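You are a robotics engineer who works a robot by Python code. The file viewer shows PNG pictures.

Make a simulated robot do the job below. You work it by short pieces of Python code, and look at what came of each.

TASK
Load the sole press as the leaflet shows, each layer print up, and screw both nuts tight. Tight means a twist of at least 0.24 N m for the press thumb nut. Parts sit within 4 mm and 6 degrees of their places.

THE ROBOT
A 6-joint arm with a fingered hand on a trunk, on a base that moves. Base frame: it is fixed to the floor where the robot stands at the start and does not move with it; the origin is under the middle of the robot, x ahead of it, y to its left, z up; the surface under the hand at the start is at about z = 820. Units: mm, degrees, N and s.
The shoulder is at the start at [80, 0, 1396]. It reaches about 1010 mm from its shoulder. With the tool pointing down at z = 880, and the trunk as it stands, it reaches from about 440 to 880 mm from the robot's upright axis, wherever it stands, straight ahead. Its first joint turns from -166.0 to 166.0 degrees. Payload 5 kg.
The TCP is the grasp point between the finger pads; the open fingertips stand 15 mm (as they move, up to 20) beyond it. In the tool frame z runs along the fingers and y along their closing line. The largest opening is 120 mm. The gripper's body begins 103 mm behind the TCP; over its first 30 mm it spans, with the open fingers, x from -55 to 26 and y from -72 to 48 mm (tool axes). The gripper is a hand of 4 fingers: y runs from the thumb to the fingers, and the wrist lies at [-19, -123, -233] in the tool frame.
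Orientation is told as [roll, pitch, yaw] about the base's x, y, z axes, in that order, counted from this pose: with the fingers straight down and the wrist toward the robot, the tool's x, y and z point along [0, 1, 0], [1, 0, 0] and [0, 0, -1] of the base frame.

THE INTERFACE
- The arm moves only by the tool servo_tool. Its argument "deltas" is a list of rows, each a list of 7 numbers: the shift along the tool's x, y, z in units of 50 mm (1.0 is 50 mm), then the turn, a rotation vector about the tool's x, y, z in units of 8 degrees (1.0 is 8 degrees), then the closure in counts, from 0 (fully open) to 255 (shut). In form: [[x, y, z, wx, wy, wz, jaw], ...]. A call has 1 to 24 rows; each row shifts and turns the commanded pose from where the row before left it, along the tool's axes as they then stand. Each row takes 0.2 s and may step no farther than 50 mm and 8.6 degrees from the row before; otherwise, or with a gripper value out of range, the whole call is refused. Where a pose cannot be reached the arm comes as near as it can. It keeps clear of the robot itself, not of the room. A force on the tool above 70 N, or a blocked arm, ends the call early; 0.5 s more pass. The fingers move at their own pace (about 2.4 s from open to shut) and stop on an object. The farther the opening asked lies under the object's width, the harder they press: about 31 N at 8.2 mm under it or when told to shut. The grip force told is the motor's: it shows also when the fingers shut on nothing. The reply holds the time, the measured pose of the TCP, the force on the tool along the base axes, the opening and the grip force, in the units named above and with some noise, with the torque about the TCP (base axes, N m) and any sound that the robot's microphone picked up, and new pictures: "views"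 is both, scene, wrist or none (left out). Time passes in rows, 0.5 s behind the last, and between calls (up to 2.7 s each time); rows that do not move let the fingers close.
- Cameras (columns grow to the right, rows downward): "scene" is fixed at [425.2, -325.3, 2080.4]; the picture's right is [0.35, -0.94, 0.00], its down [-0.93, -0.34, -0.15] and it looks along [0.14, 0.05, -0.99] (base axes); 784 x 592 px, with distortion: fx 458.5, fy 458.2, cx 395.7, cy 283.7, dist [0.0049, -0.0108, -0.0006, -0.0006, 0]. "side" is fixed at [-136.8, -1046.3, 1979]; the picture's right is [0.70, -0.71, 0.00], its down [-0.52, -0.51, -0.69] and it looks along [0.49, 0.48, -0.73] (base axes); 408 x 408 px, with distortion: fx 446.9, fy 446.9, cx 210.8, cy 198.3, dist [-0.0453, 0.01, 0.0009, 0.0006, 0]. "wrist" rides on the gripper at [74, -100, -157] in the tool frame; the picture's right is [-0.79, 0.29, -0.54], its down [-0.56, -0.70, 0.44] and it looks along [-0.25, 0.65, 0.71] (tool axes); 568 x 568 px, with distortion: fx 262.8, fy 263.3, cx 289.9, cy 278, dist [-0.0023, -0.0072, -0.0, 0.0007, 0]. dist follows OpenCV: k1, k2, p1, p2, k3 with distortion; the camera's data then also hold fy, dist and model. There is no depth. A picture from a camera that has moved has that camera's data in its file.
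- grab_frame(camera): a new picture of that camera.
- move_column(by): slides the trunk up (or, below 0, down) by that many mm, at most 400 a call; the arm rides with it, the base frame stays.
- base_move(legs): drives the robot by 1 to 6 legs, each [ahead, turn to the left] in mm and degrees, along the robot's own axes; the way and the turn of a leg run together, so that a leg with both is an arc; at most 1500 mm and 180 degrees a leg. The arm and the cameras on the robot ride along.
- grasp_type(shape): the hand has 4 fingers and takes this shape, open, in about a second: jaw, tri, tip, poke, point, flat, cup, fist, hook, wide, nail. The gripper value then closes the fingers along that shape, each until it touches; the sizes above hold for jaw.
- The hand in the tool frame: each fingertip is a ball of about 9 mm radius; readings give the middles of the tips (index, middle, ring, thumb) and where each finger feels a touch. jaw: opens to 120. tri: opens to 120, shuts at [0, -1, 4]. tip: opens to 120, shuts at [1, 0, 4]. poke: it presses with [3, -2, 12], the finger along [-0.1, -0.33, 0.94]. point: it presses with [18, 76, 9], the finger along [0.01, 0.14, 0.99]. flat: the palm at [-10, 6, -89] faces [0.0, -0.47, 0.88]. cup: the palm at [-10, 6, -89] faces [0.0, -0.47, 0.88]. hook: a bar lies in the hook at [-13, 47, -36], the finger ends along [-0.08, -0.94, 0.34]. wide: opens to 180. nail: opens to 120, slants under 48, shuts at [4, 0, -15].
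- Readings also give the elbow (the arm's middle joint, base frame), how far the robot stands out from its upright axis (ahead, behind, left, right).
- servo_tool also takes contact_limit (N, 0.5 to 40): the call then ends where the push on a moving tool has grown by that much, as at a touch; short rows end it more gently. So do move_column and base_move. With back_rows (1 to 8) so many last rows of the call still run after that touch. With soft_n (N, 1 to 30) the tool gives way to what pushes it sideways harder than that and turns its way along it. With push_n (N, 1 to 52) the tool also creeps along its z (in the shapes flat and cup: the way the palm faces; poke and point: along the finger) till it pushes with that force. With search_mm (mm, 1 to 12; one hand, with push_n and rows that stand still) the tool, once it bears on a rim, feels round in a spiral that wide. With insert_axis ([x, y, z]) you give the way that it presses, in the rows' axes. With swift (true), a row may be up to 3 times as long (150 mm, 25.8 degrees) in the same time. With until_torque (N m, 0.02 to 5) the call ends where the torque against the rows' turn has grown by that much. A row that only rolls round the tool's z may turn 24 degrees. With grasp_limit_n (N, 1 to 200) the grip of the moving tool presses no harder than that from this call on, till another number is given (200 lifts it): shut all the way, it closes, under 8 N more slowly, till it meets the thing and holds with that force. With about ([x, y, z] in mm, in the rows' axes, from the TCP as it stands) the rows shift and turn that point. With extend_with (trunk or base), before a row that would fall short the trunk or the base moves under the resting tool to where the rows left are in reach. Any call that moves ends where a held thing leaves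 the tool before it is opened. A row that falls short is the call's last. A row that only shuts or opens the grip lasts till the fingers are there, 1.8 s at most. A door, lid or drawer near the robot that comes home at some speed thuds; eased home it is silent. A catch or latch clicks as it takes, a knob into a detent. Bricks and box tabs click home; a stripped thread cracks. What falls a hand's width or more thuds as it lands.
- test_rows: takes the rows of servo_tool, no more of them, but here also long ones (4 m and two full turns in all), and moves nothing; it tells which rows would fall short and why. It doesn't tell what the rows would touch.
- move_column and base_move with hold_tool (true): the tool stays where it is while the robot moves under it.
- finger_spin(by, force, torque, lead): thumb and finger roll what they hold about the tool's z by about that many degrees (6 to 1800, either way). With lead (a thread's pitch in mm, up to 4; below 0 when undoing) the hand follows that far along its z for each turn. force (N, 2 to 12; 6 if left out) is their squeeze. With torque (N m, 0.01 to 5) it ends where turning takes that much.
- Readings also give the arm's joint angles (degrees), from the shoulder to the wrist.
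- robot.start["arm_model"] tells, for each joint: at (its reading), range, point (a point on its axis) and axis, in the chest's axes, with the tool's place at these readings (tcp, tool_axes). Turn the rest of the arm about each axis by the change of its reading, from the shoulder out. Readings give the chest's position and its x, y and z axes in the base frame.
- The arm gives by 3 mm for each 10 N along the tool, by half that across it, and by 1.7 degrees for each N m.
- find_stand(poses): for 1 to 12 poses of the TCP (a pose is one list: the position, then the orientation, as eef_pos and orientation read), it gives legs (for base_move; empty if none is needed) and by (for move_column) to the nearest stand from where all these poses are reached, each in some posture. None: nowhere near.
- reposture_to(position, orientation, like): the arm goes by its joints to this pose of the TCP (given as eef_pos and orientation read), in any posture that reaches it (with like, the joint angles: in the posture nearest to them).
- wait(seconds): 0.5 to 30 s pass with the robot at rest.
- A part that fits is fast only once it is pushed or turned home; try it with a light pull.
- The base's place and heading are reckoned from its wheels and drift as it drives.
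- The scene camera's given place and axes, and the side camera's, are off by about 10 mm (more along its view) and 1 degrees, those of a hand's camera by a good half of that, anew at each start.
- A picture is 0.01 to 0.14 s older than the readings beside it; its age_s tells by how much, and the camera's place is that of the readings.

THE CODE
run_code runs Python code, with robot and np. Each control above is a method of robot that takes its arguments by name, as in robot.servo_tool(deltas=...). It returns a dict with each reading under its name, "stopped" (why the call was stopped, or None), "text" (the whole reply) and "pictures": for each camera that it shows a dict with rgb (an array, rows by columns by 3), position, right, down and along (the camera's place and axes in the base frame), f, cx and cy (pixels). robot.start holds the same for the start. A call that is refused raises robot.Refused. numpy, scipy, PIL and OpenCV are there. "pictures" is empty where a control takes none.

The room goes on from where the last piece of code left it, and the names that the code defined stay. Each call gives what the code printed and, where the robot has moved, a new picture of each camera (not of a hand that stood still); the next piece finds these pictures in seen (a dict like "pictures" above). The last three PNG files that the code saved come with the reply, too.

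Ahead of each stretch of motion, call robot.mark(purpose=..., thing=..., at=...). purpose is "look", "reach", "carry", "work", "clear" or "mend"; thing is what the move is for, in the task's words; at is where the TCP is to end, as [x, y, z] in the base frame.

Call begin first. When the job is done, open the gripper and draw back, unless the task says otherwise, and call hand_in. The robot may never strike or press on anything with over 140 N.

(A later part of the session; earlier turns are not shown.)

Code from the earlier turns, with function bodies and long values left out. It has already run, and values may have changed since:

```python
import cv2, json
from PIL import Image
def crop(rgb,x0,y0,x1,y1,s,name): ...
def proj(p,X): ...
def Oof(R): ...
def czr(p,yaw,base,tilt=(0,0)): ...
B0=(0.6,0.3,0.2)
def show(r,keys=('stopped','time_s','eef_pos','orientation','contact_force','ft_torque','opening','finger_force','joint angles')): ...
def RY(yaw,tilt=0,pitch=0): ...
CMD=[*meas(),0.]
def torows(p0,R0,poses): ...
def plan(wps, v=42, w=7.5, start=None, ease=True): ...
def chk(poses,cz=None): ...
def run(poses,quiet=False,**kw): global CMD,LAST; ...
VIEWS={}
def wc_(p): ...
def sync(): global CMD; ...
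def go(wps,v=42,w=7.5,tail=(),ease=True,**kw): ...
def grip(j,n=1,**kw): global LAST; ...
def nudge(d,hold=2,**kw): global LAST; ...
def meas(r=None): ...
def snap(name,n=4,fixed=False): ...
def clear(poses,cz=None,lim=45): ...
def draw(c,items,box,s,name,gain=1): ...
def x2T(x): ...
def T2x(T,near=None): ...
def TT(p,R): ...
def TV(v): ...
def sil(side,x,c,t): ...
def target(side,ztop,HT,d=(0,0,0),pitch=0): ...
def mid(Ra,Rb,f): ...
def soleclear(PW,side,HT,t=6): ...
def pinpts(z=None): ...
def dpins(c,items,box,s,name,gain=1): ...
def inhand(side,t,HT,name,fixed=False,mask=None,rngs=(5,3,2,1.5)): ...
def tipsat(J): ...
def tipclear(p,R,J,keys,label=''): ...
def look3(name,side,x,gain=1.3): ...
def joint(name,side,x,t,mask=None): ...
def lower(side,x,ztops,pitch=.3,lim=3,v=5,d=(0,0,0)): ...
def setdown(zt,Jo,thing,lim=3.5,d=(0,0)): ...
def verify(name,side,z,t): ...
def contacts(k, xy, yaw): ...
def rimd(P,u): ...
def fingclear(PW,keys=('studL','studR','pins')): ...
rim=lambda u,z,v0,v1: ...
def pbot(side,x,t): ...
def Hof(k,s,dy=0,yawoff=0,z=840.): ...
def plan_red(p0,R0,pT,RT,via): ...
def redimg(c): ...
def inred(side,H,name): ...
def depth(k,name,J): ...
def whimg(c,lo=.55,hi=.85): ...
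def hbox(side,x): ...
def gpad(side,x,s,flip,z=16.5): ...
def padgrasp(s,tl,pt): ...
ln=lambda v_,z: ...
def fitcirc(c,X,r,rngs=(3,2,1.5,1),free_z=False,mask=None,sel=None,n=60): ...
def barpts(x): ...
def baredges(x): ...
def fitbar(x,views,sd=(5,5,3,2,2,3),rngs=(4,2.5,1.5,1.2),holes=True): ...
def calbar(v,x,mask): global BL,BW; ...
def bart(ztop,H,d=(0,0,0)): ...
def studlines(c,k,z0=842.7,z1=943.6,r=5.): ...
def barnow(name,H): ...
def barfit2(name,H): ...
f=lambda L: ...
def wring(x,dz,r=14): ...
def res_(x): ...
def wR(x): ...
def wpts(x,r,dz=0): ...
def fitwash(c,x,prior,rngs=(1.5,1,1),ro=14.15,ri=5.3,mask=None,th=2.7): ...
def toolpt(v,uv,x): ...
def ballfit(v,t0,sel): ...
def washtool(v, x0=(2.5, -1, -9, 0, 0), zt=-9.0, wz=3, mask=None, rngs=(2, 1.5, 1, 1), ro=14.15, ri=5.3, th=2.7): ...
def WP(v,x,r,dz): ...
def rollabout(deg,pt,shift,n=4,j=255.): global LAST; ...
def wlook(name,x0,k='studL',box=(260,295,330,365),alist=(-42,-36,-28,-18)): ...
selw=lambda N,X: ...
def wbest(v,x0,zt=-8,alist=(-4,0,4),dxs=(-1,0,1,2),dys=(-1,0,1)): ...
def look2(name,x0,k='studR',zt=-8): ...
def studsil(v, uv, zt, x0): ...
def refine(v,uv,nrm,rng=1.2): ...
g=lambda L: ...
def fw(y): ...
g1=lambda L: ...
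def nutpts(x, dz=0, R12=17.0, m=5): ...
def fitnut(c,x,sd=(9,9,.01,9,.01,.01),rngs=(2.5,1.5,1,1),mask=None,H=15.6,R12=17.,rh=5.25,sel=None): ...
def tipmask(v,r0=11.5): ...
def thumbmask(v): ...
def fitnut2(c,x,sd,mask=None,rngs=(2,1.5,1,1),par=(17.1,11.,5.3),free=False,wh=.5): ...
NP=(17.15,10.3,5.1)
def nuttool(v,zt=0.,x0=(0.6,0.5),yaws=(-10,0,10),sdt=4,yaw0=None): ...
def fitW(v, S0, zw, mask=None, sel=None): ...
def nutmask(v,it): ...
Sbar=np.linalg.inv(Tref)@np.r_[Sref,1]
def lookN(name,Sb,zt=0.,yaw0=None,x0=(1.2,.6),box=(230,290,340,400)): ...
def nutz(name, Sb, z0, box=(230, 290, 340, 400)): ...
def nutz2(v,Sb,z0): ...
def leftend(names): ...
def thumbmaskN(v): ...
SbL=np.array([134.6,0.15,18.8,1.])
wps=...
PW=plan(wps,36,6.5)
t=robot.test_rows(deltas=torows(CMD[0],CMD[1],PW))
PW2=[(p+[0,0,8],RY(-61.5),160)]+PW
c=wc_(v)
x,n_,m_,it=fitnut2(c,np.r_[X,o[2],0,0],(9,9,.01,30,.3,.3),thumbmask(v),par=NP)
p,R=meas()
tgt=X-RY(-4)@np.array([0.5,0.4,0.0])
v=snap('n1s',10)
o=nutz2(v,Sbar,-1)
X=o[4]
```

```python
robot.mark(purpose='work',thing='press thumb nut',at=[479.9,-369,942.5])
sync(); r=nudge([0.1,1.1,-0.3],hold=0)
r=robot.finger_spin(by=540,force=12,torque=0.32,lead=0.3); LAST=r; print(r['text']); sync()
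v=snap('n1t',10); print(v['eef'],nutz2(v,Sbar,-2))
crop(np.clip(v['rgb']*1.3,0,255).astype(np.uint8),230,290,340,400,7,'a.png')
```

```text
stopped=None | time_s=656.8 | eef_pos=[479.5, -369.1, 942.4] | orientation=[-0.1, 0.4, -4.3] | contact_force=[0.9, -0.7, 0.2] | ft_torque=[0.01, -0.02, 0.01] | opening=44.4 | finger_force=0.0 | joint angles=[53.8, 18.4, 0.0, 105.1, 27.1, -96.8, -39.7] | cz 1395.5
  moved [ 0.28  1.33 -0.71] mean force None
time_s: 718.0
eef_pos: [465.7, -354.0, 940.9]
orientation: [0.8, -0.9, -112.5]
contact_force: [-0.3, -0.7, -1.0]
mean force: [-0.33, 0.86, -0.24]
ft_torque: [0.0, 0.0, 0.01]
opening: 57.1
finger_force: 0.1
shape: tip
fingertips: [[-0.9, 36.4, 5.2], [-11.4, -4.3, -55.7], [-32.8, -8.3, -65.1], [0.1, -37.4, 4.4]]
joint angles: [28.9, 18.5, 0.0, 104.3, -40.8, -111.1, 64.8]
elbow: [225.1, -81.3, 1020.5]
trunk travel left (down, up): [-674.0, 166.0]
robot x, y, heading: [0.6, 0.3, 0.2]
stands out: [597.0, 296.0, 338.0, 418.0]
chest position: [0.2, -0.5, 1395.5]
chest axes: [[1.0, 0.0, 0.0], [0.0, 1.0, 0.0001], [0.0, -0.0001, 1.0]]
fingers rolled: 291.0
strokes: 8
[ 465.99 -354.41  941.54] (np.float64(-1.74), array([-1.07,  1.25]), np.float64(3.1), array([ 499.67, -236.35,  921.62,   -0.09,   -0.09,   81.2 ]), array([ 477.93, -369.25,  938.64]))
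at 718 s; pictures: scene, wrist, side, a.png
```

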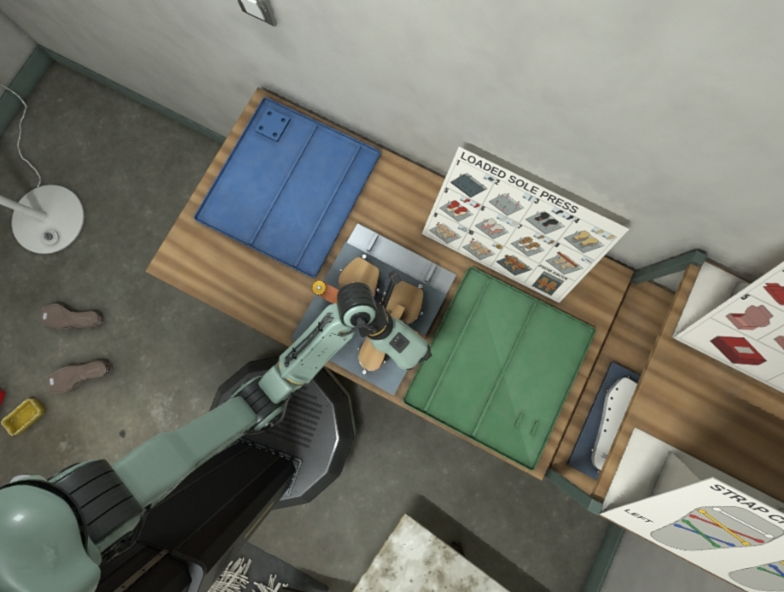

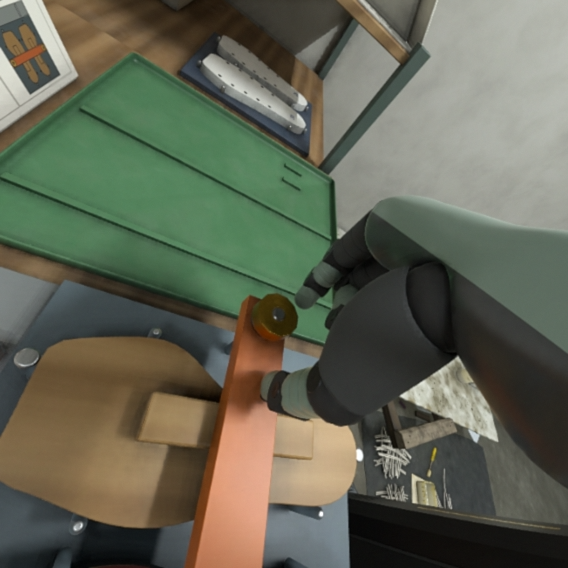

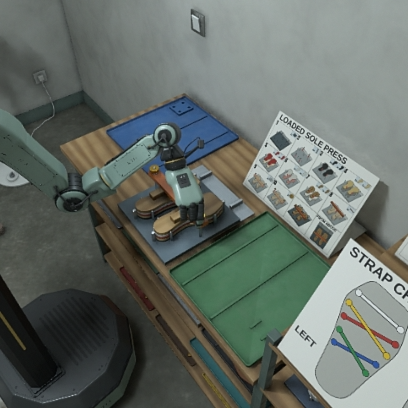

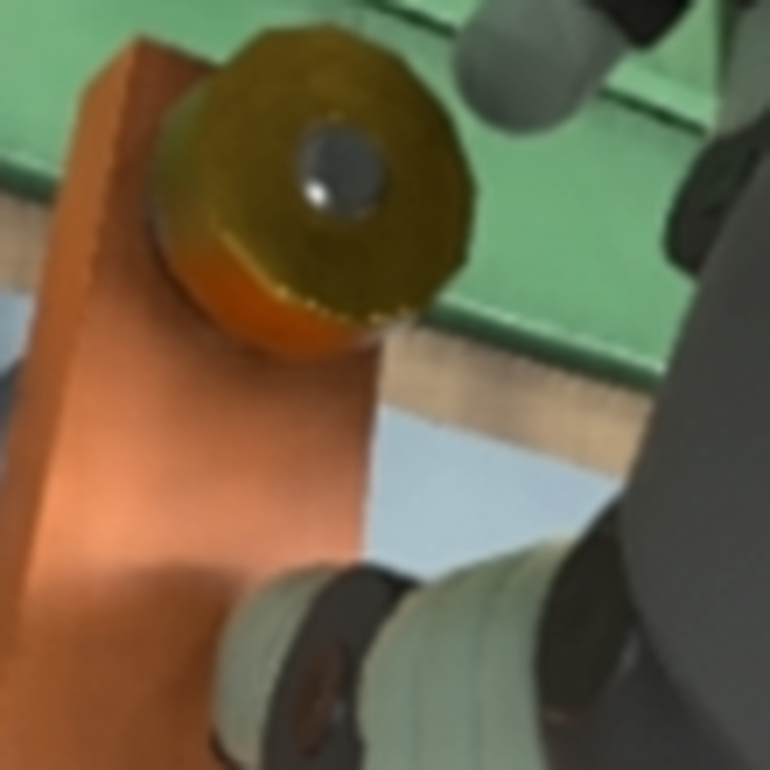

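```python
print({k:v_ for k,v_ in r.items() if k not in('text','pictures')})
print([k for k in VIEWS][-25:])
v=snap('chk1',10,True); print(v.keys())
ims=[]
for nm,ss in (('n1s',None),('n1t',None),('n2h',None)):
    vv=VIEWS[nm]; c=wc_(vv); P=np.array([[480.2,-367.8,943]]) if nm!='n2h' else np.array([[521.2,-101.3,943]])
    u=proj(c,P)[0]; b=(int(u[0]-32),int(u[1]-32),int(u[0]+32),int(u[1]+32))
    ims.append(np.array(crop(np.clip(vv['rgb']*1.5,0,255).astype(np.uint8),*b,8,'a.png')))
Image.fromarray(np.hstack(ims)).save('a.png')
```

```text
{'stopped': None, 'time_s': 718.0, 'eef_pos': [465.7, -354.0, 940.9], 'orientation': [0.8, -0.9, -112.5], 'contact_force': [-0.3, -0.7, -1.0], 'mean force': [-0.33, 0.86, -0.24], 'ft_torque': [0.0, 0.0, 0.01], 'opening': 57.1, 'finger_force': 0.1, 'shape': 'tip', 'fingertips': [[-0.9, 36.4, 5.2], [-11.4, -4.3, -55.7], [-32.8, -8.3, -65.1], [0.1, -37.4, 4.4]], 'joint angles': [28.9, 18.5, 0.0, 104.3, -40.8, -111.1, 64.8], 'elbow': [225.1, -81.3, 1020.5], 'trunk travel left (down, up)': [-674.0, 166.0], 'robot x, y, heading': [0.6, 0.3, 0.2], 'stands out': [597.0, 296.0, 338.0, 418.0], 'chest position': [0.2, -0.5, 1395.5], 'chest axes': [[1.0, 0.0, 0.0], [0.0, 1.0, 0.0001], [0.0, -0.0001, 1.0]], 'fingers rolled': 291.0, 'strokes': 8}
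['w145D', 'w146', 'w146S', 'w146D', 'w147', 'w148', 'w149', 'w150', 'w151', 'w152', 'w153', 'w154', 'n2d', 'n2g', 'n2l', 'n2s', 'n2a', 'n2b', 'n2c', 'n2e', 'n2f', 'n2h', 'n1r', 'n1s', 'n1t']
dict_keys(['position', 'right', 'down', 'along', 'f', 'cx', 'cy', 'fy', 'dist', 'model', 'age_s', 'rgb', 'eef', 'R', 'tips'])
at 718 s; pictures: a.png
```

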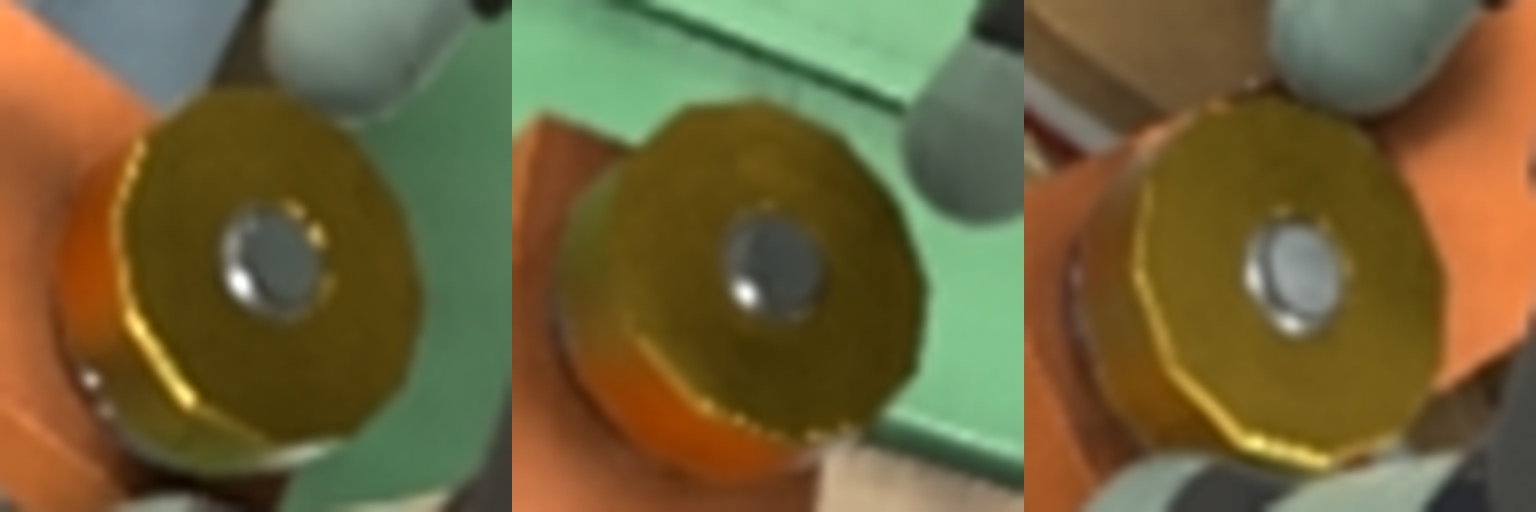

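```python
A=VIEWS['w146S']['rgb']; B=VIEWS['chk1S']['rgb']
box=(280,210,470,410)
a=np.array(crop(A,*box,4,'a.png')); b=np.array(crop(B,*box,4,'a.png'))
d=np.clip(128+2*(b.astype(float)-a),0,255).astype(np.uint8)
Image.fromarray(np.hstack([a,b,d])).save('a.png')
A=VIEWS['w146D']['rgb']; B=VIEWS['chk1D']['rgb']
box=(110,150,270,280)
a=np.array(crop(A,*box,4,'b.png')); b=np.array(crop(B,*box,4,'b.png'))
d=np.clip(128+2*(b.astype(float)-a),0,255).astype(np.uint8)
Image.fromarray(np.hstack([a,b,d])).save('b.png')
Image.fromarray(np.clip(VIEWS['chk1']['rgb']*1.15,0,255).astype(np.uint8)).resize((1136,1136),Image.BICUBIC).save('c.png')
```

```text
at 718 s; pictures: b.png, c.png
```

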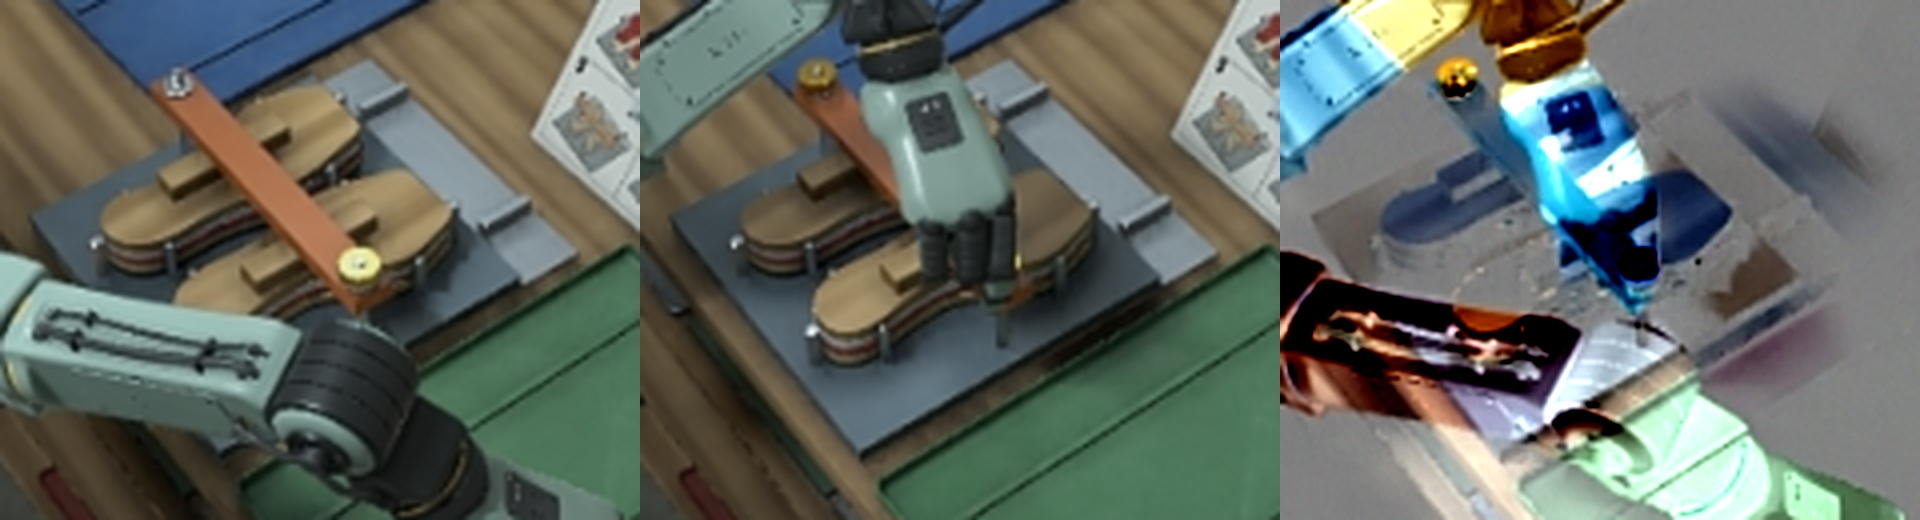

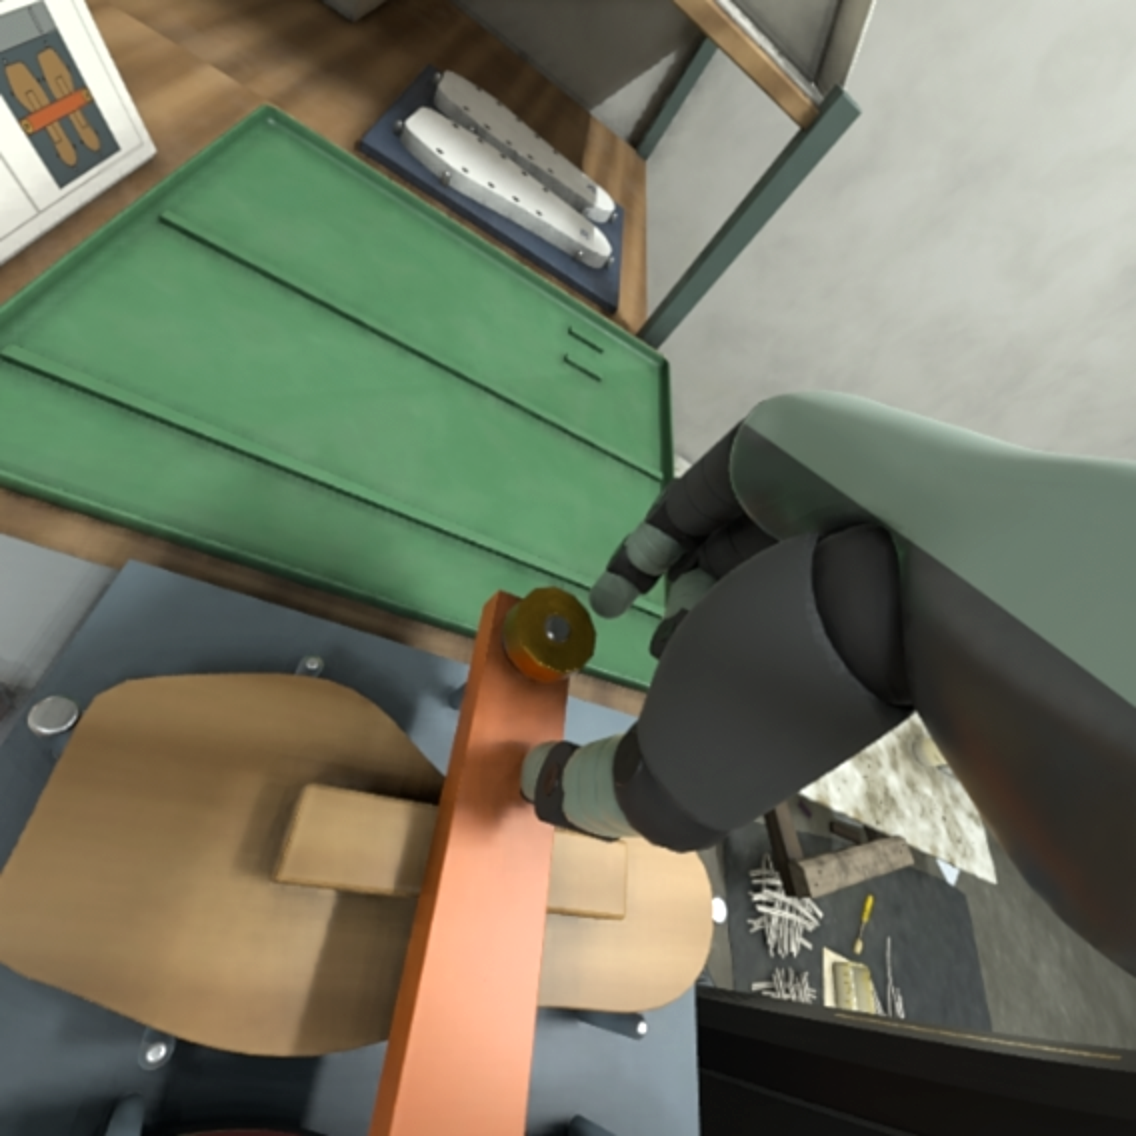

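```python
robot.mark(purpose='mend',thing='press thumb nut',at=[480.2,-368.3,942.5])
CMD[2]=130; sync(); p,R=meas(); print(p,R.T@(np.array([480.2,-368.2,943])-p))
wps=[(p+[0,0,10],RY(-112),130),(p+[2,-2,25],RY(-104),130),([480.2,-368.3,970],RY(-8),130)]
PW=plan(wps,20,8.0); chk(PW); clear(PW,lim=60)
for q in PW: print(np.round(q[0]),np.round(Oof(q[1])))
t=robot.test_rows(deltas=torows(CMD[0],CMD[1],PW)); print(t['text'][:300])
if t['text'].startswith('every row'):
    r=run(PW)
    r=robot.grasp_type(shape='tri'); LAST=r; CMD[2]=0; print(r['fingertips'],r['opening'],r['contact_force'])
    v=snap('n1u',10); o=nutz2(v,Sbar,-1); print(v['eef'],o); X=o[4]; print('nut in tool',v['R'].T@(X-v['eef']))
```

```text
[ 465.99 -354.41  941.54] [18.43  7.29 -1.09]
15 rows; q min [  30.   13.    0.  105.  -40. -113.  -35.] max [ 54.  19.   0. 118.  26. -94.  62.]
clearance {}
[ 466. -354.  952.] [   0.    0. -112.]
[ 468. -356.  967.] [   0.    0. -104.]
[ 469. -358.  967.] [  0.   0. -96.]
[ 471. -359.  968.] [  0.   0. -88.]
[ 472. -361.  968.] [  0.   0. -81.]
[ 474. -362.  969.] [  0.   0. -73.]
[ 475. -363.  969.] [  0.   0. -65.]
[ 476. -364.  969.] [  0.   0. -57.]
[ 477. -365.  970.] [  0.   0. -50.]
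[ 478. -366.  970.] [  0.   0. -42.]
[ 479. -367.  970.] [  0.   0. -34.]
[ 479. -368.  970.] [  0.   0. -26.]
[ 480. -368.  970.] [  0.   0. -18.]
[ 480. -368.  970.] [  0.   0. -11.]
[ 480. -368.  970.] [ 0.  0. -8.]
every row is in reach
fingertips at the last pose, as now bent (base frame): [[517.0, -373.0, 965.0], [475.0, -379.0, 1027.0], [468.0, -399.0, 1036.0], [443.0, -362.0, 967.0]]
stopped=None | time_s=721.4 | eef_pos=[480.5, -367.4, 970.6] | orientation=[-0.2, 0.1, -7.5] | contact_force=[0.5, -0.3, 0.0] | ft_torque=[0.0, 0.01, 0.02] | opening=57.7 | finger_force=0.0 | joint angles=[53.2, 19.2, 0.0, 109.0, 25.7, -99.4, -34.9] | cz 1395.5
  err [0.16 0.59 0.03] [-0.31  0.12  0.49]
[[11.1, 68.1, 3.1], [-12.2, 63.7, 4.7], [-32.8, -8.3, -65.1], [0.4, -70.3, 1.8]] 110.7 [-0.5, 0.4, 0.6]
[ 480.26 -367.95  969.88] (np.float64(-2.03), array([0.27, 0.26]), np.float64(2.4), array([ 501.6 , -235.3 ,  923.63,    0.04,    0.2 ,   80.93]), array([ 480.63, -369.  ,  941.06]))
nut in tool [-0.87  0.56 28.82]
at 722 s; pictures: scene, wrist, side
```

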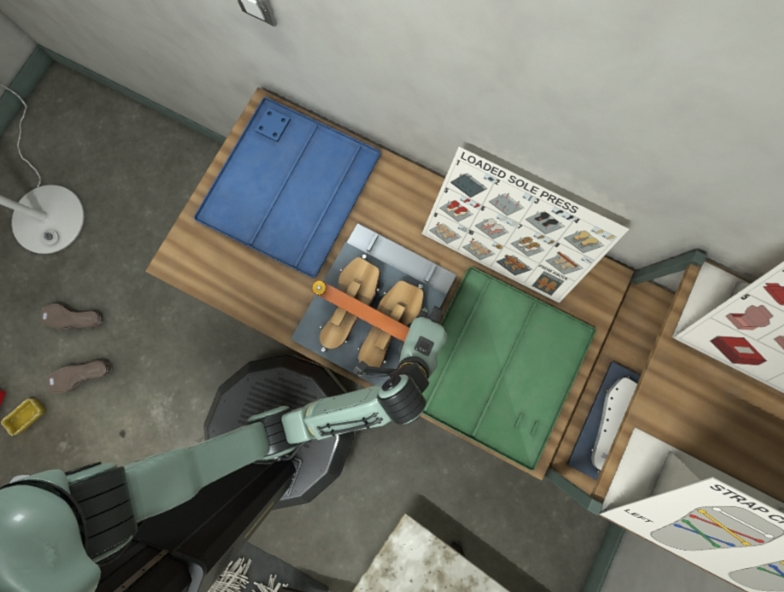

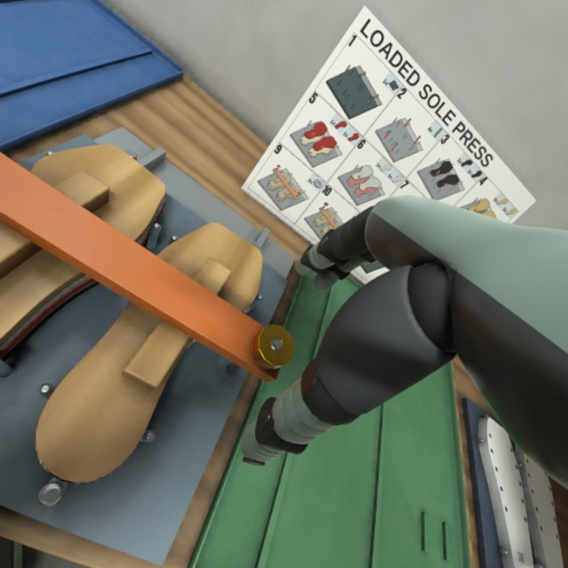

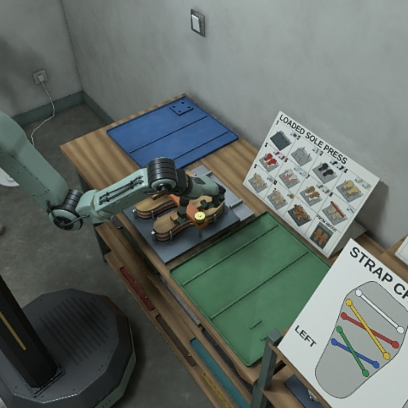

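```python
sync(); p,R=meas()
tgt=np.r_[X[:2],942.2]-RY(-8)@np.array([-0.2,0.7,0.0]); print(tgt)
r=go([(np.r_[tgt[:2],p[2]-9],RY(-8),150),(tgt,RY(-8),150)],v=6,tail=(150,150),contact_limit=3)
print(r['fingertips'])
v=snap('n1v',10); o=nutz2(v,Sbar,-1.5); print(v['eef'],o)
X=o[4]; print('nut in tool',v['R'].T@(X-v['eef']))
crop(np.clip(v['rgb']*1.3,0,255).astype(np.uint8),230,270,360,400,7,'a.png')
```

```text
[ 479.97 -368.7   942.2 ]
stopped=None | time_s=724.6 | eef_pos=[480.8, -368.7, 942.6] | orientation=[-0.3, 0.1, -8.2] | contact_force=[0.2, 0.3, -0.2] | ft_torque=[-0.01, 0.02, 0.01] | opening=49.4 | finger_force=0.0 | joint angles=[53.2, 17.3, 0.0, 106.7, 25.1, -95.4, -36.2] | cz 1395.5
  err [ 0.13 -0.24  0.15] [-0.19  0.06 -0.12]
[[11.2, 34.2, 4.8], [-11.8, 34.0, 5.2], [-33.6, -8.7, -65.7], [0.4, -34.1, 3.4]]
[ 480.1  -368.95  942.35] (np.float64(-1.08), array([-0.07, -0.07]), np.float64(2.4), array([ 501.39, -234.3 ,  923.76,    0.01,    0.22,   80.95]), array([ 480.12, -368.32,  942.19]))
nut in tool [ 0.62 -0.07  0.16]
at 725 s; pictures: scene, wrist, side, a.png
```

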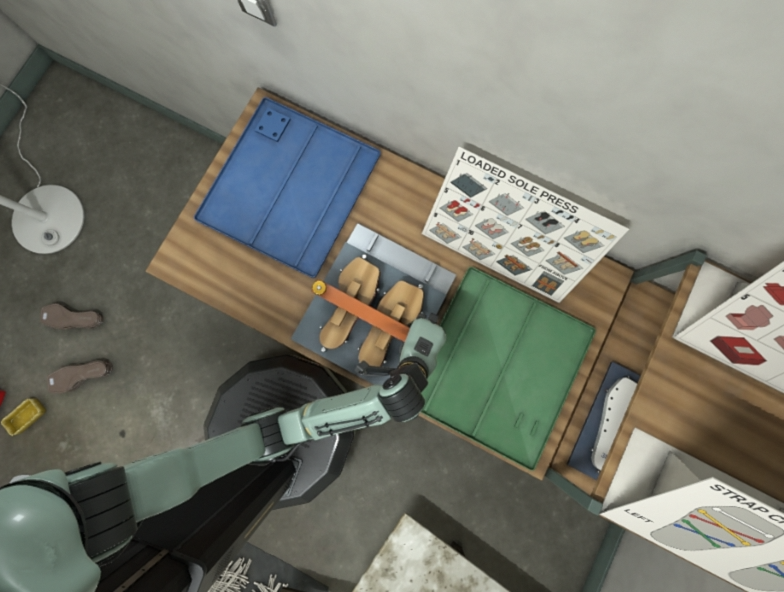

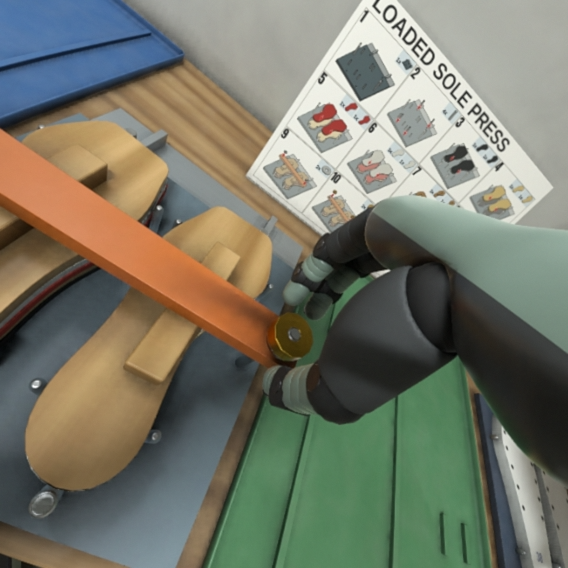

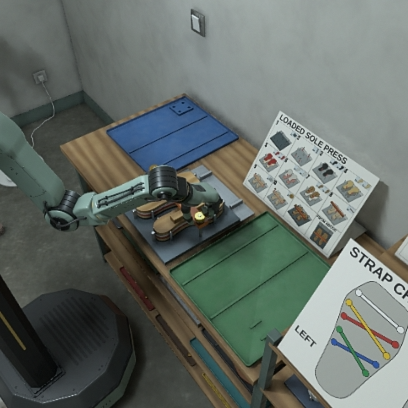

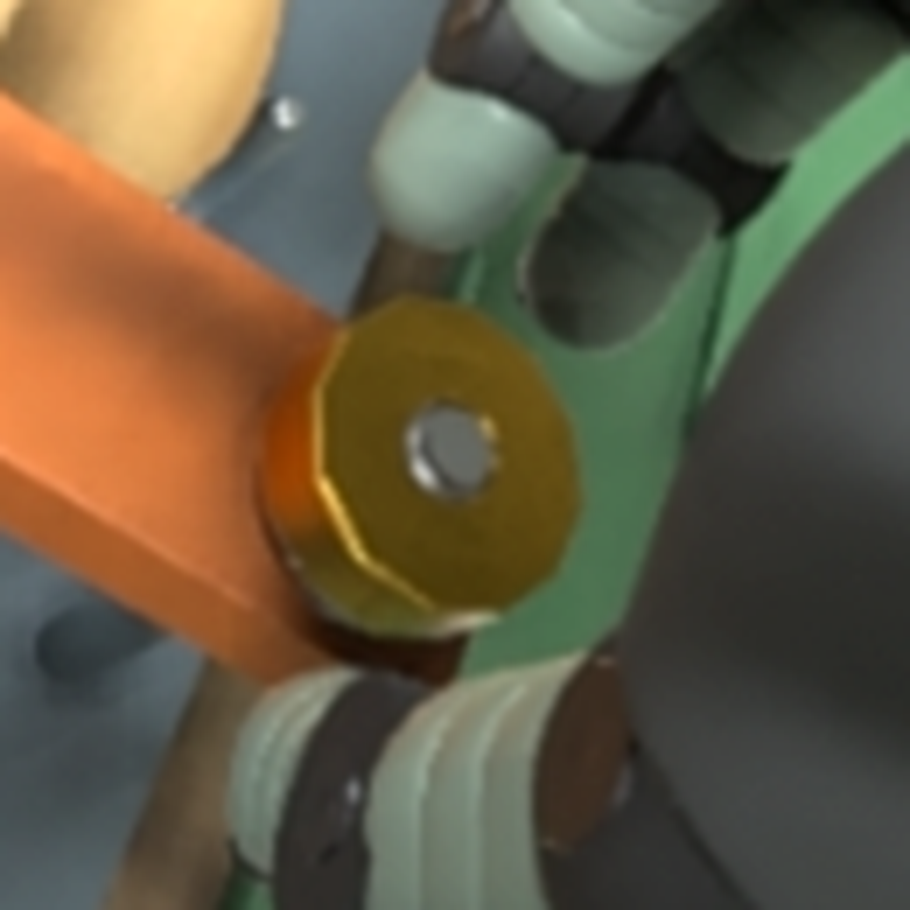

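```python
robot.mark(purpose='work',thing='press thumb nut',at=[480.3,-368.7,942.5])
sync(); r=grip(255,4,grasp_limit_n=30)
print(r.get('mean force'))
def ftq(n=12):
    fr=[robot.grab_frame(camera='side') for _ in range(n)]
    return fr
fr=robot.grab_frame(camera='wrist'); print([k for k in fr])
v=snap('n1w',10); o=nutz2(v,Sbar,-1.5); print(v['eef'],o)
crop(np.clip(v['rgb']*1.3,0,255).astype(np.uint8),230,270,360,400,7,'a.png')
```

```text
stopped=None | time_s=726.7 | eef_pos=[480.8, -368.4, 942.2] | orientation=[0.3, 0.3, -8.4] | contact_force=[-1.0, -0.8, 0.4] | ft_torque=[-0.03, 0.01, -0.1] | opening=21.1 | finger_force=29.8 | joint angles=[53.3, 17.4, 0.0, 106.5, 25.3, -95.6, -35.8] | cz 1395.1
  tips [[11.8, 18.9, 5.1], [-10.8, 20.6, 3.1], [-33.1, -6.7, -73.8], [0.2, -23.3, 3.6]] {'touch': [[9.4, 13.8, 4.6], [-9.5, 13.9, 3.9], None, [-1.0, -16.2, 2.6]]}
[-0.12, -0.43, 0.13]
['stopped', 'text', 'taken', 'pictures']
[ 480.24 -369.13  942.03] (np.float64(-0.92), array([-0.41, -0.4 ]), np.float64(2.3), array([ 501.81, -234.36,  923.52,    0.03,    0.32,   80.9 ]), array([ 480.1 , -368.66,  942.34]))
at 727 s; pictures: scene, wrist, side, a.png
```

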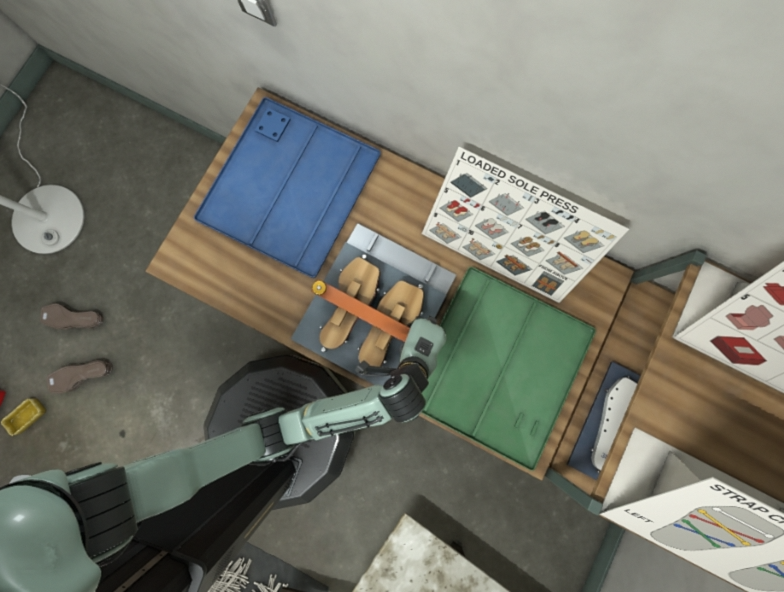

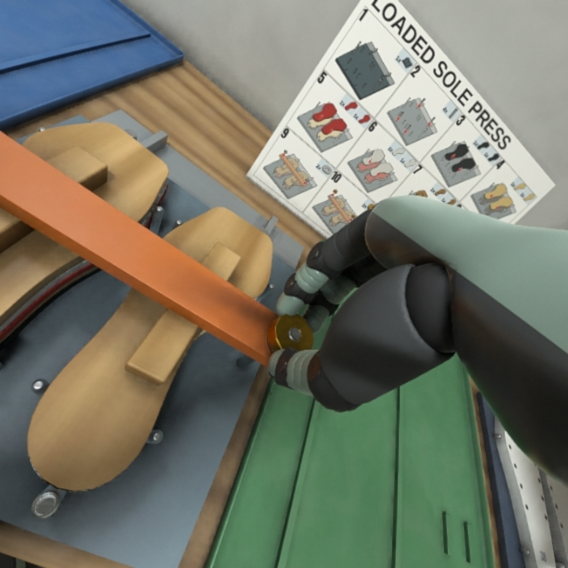

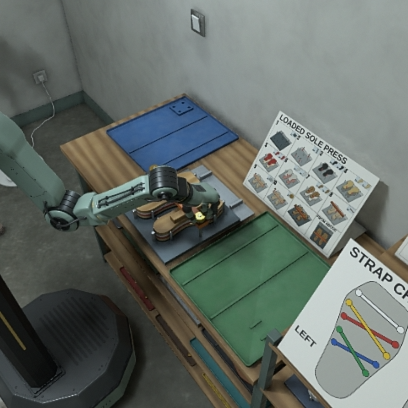

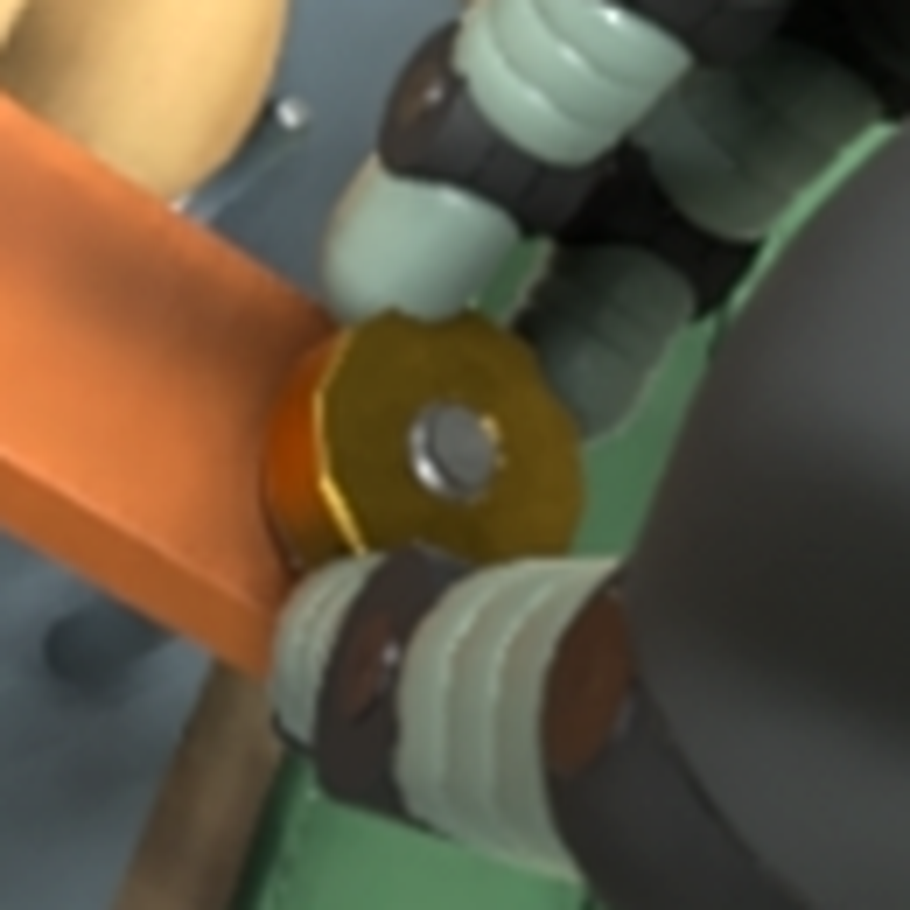

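```python
def turn(n,step=2.,lim=.3,hold=0):
    global LAST
    r=robot.servo_tool(deltas=[[0,0,0,0,0,step/8,255.]]*n+[[0,0,0,0,0,0,255.]]*hold,until_torque=lim); LAST=r; sync(); show(r); print('  tips',r['fingertips'],r.get('touch'),{k:v for k,v in r.items() if 'sound' in k}); return r
r=turn(8,2.,.32)
v=snap('n1x',10); o=nutz2(v,Sbar,-1.5); print(v['eef'],o)
crop(np.clip(v['rgb']*1.3,0,255).astype(np.uint8),230,270,360,400,7,'a.png')
```

```text
stopped=stopped in row 8: the torque grew by the amount asked; the commanded pose is now the measured one | time_s=729.5 | eef_pos=[480.2, -367.3, 941.4] | orientation=[0.2, 0.2, -22.9] | contact_force=[0.6, 0.8, 0.5] | ft_torque=[0.0, -0.08, 0.28] | opening=20.6 | finger_force=30.3 | joint angles=[50.5, 14.5, 0.0, 110.8, 16.3, -91.8, -22.0] | cz 1395.7
  tips [[13.5, 18.0, 4.8], [-11.5, 18.8, 4.2], [-32.9, -5.5, -77.6], [-1.9, -21.6, 2.4]] [[9.0, 14.4, 5.5], [-8.4, 14.5, 3.9], None, [-1.5, -15.4, 3.0]] {}
[ 479.34 -366.71  943.09] (np.float64(-1.43), array([-0.18, -0.1 ]), np.float64(11.6), array([ 500.7 , -234.2 ,  925.06,   -0.04,    0.03,   81.08]), array([ 479.58, -368.36,  942.69]))
at 729 s; pictures: scene, wrist, side, a.png
```

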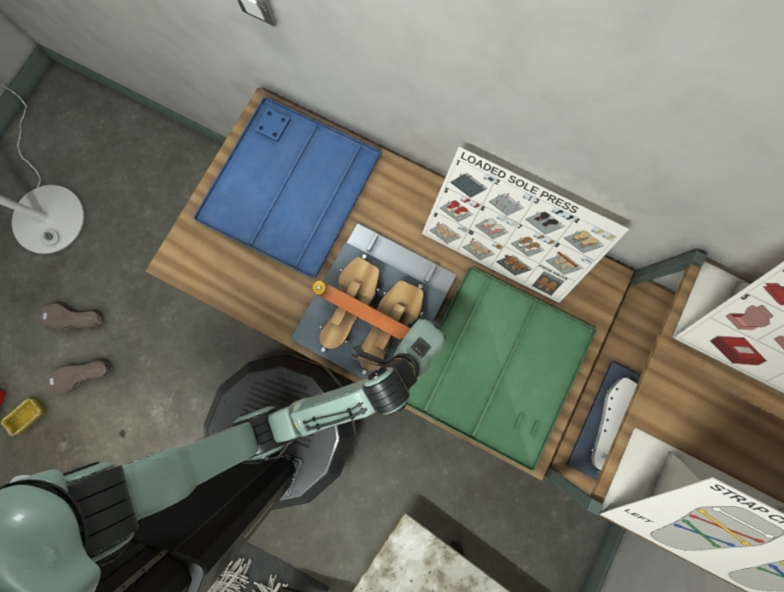

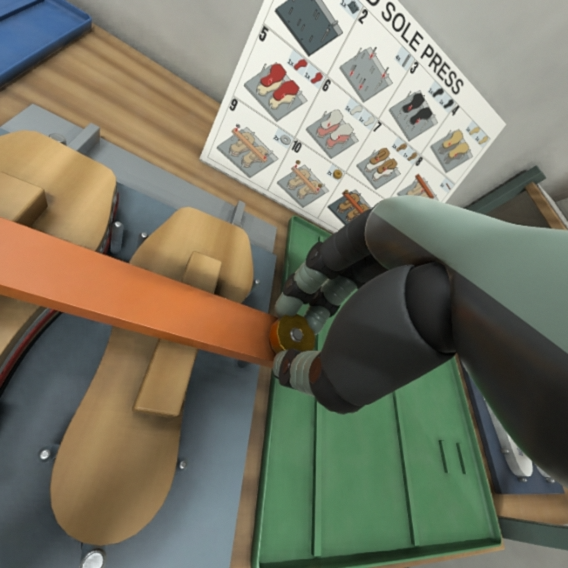

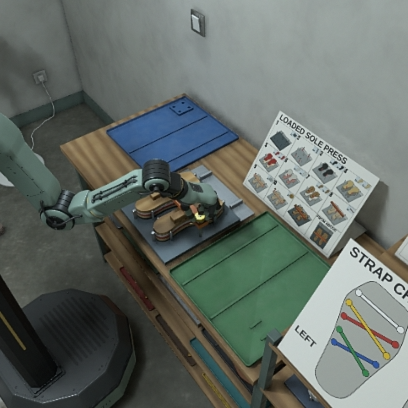

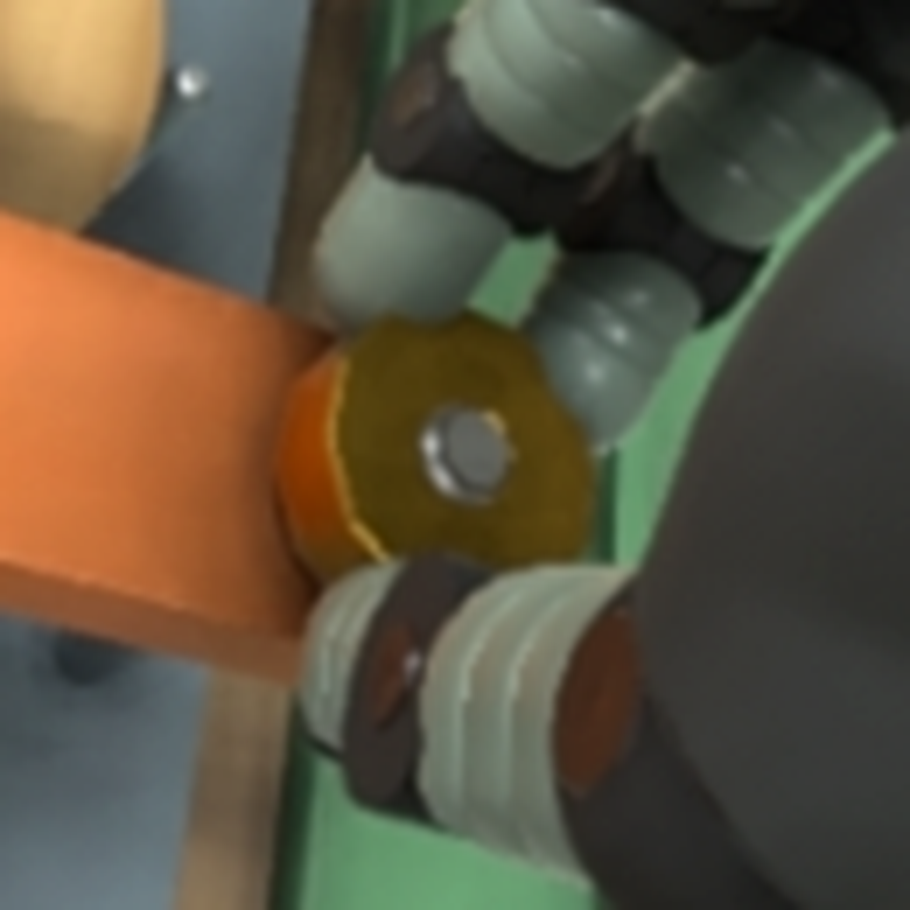

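```python
r=turn(4,1.5,.10)
v=snap('n1y',10); o=nutz2(v,Sbar,-1.5); print(v['eef'],o)
ims=[]
for nm in ('n1v','n1w','n1x','n1y'):
    vv=VIEWS[nm]; c=wc_(vv); oo=nutz2(vv,Sbar,-1.5); X_=oo[4]
    g=np.mgrid[-22:22:440j,-22:22:440j]; P=np.stack([X_[0]-g[0].ravel(),X_[1]-g[1].ravel(),np.full(440*440,X_[2])],1)
    u=proj(c,P).astype(np.float32); im=cv2.remap(np.clip(vv['rgb']*1.6,0,255).astype(np.uint8),u[:,0].reshape(440,440),u[:,1].reshape(440,440),cv2.INTER_CUBIC); ims.append(im)
Image.fromarray(np.hstack(ims)).save('a.png')
```

```text
stopped=stopped in row 3: the torque grew by the amount asked; the commanded pose is now the measured one | time_s=730.9 | eef_pos=[480.4, -366.9, 941.5] | orientation=[0.1, 0.3, -24.4] | contact_force=[-1.2, 0.5, 0.6] | ft_torque=[0.01, -0.03, 0.33] | opening=20.7 | finger_force=29.8 | joint angles=[50.0, 14.2, 0.0, 111.2, 15.1, -91.5, -20.4] | cz 1395.6
  tips [[11.9, 18.3, 4.9], [-12.9, 18.7, 4.0], [-32.9, -5.5, -77.6], [0.6, -21.8, 3.2]] [[8.1, 13.8, 4.8], [-8.0, 16.0, 5.1], None, [0.0, -14.6, 3.1]] {}
[ 478.33 -366.76  942.7 ] (np.float64(-1.56), array([-0.05, -0.03]), np.float64(8.3), array([ 499.72, -234.75,  924.45,   -0.05,    0.09,   80.99]), array([ 478.54, -368.78,  942.09]))
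at 731 s; pictures: scene, wrist, side, a.png
```

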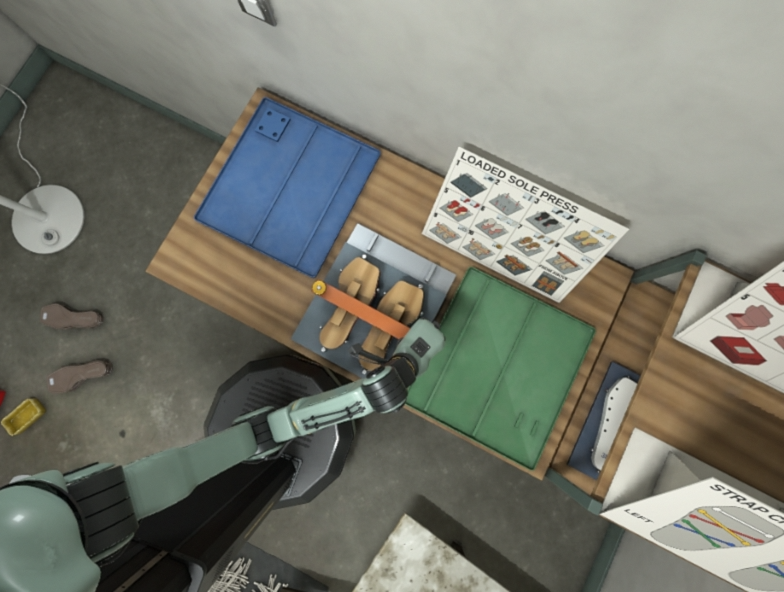

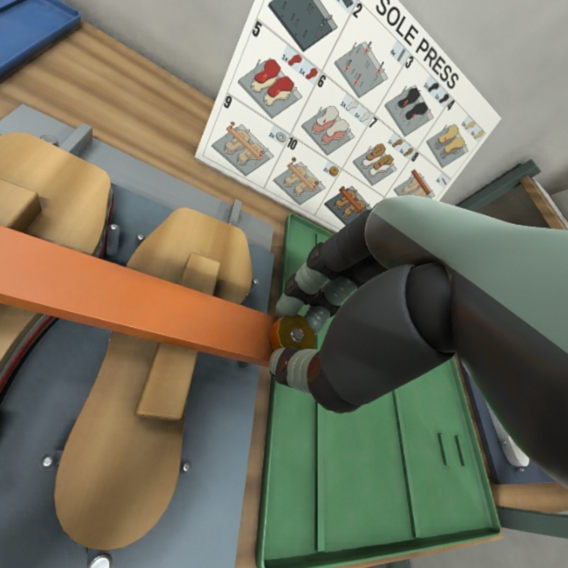

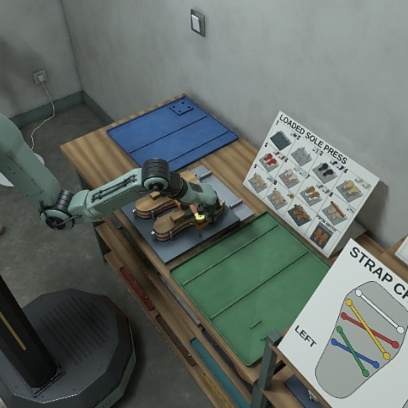

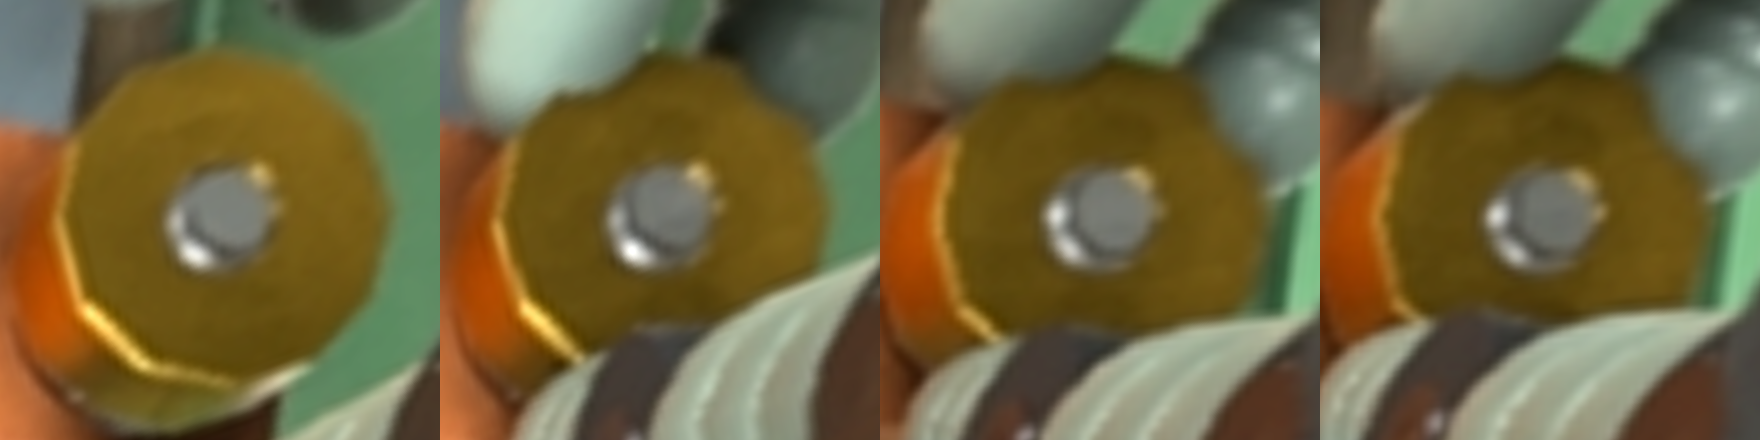

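```python
robot.mark(purpose='clear',thing='press thumb nut',at=[480.4,-367,968])
sync(); r=grip(150,1)
robot.mark(purpose='reach',thing='press thumb nut',at=[521.2,-101.5,942])
sync(); p,R=meas()
wps=[(p+[0,0,20],RY(-24),150),(p+[5,30,40],RY(-21),150),([516,-135,983],RY(-4),150),([521.4,-101.2,967],RY(0),150)]
PW=[(p+[0,0,7],RY(-24.3),150)]+plan(wps,40,6.5); chk(PW); clear(PW,lim=60)
t=robot.test_rows(deltas=torows(CMD[0],CMD[1],PW)); print(t['text'][:100])
if t['text'].startswith('every row') and r['opening']>42:
    r=run(PW)
    v=snap('n2u',10); o=nutz2(v,SbL,-1.5); print(v['eef'],o); X=o[4]; print('nut in tool',v['R'].T@(X-v['eef']))
    c=wc_(v); x,n_,m_,it=fitnut2(c,np.r_[X,o[2],0,0],(9,9,.01,30,.3,.3),thumbmask(v),par=NP); print(x,n_,m_)
    draw(c,it+barpts(o[3])[:1],(215,290,335,410),7,'a.png',1.3)
```

```text
stopped=None | time_s=732.6 | eef_pos=[480.7, -367.0, 941.6] | orientation=[0.2, 0.3, -25.3] | contact_force=[1.2, -0.5, -0.1] | ft_torque=[0.0, -0.01, -0.03] | opening=50.8 | finger_force=0.0 | joint angles=[49.7, 14.1, 0.0, 111.4, 14.4, -91.4, -19.5] | cz 1395.6
  tips [[11.9, 33.4, 4.6], [-11.0, 34.1, 3.6], [-32.9, -7.4, -65.7], [0.2, -35.0, 3.6]] {}
10 rows; q min [  21.    4.    0.  112.   13. -101.  -20.] max [ 50.  16.   0. 130.  16. -92. -15.]
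clearance {}
every row is in reach
fingertips at the last pose, as now bent (base frame): [[556.0, -90.0, 963.0],
stopped=None | time_s=735.1 | eef_pos=[522.5, -101.7, 967.8] | orientation=[-0.2, 0.3, -0.1] | contact_force=[0.0, 0.2, 0.5] | ft_torque=[0.0, 0.03, -0.02] | opening=50.8 | finger_force=0.1 | joint angles=[20.6, 4.7, 0.0, 129.6, 12.2, -99.2, -14.8] | cz 1395.6
  err [ 0.35 -1.06  1.66] [-0.06  0.27 -0.09]
[ 521.75 -102.26  968.66] (np.float64(-0.15), array([-1.45, -1.87]), np.float64(29.6), array([ 500.79, -232.83,  924.33,    0.16,    0.24,   80.95]), array([ 520.42, -101.68,  942.41]))
nut in tool [ 0.6  -1.2  26.25]
[ 520.8  -101.76  942.41   27.95    0.04   -0.17   17.15   10.3     5.1 ] [32, 30, 26] 0.18
at 735 s; pictures: scene, wrist, side, a.png
```

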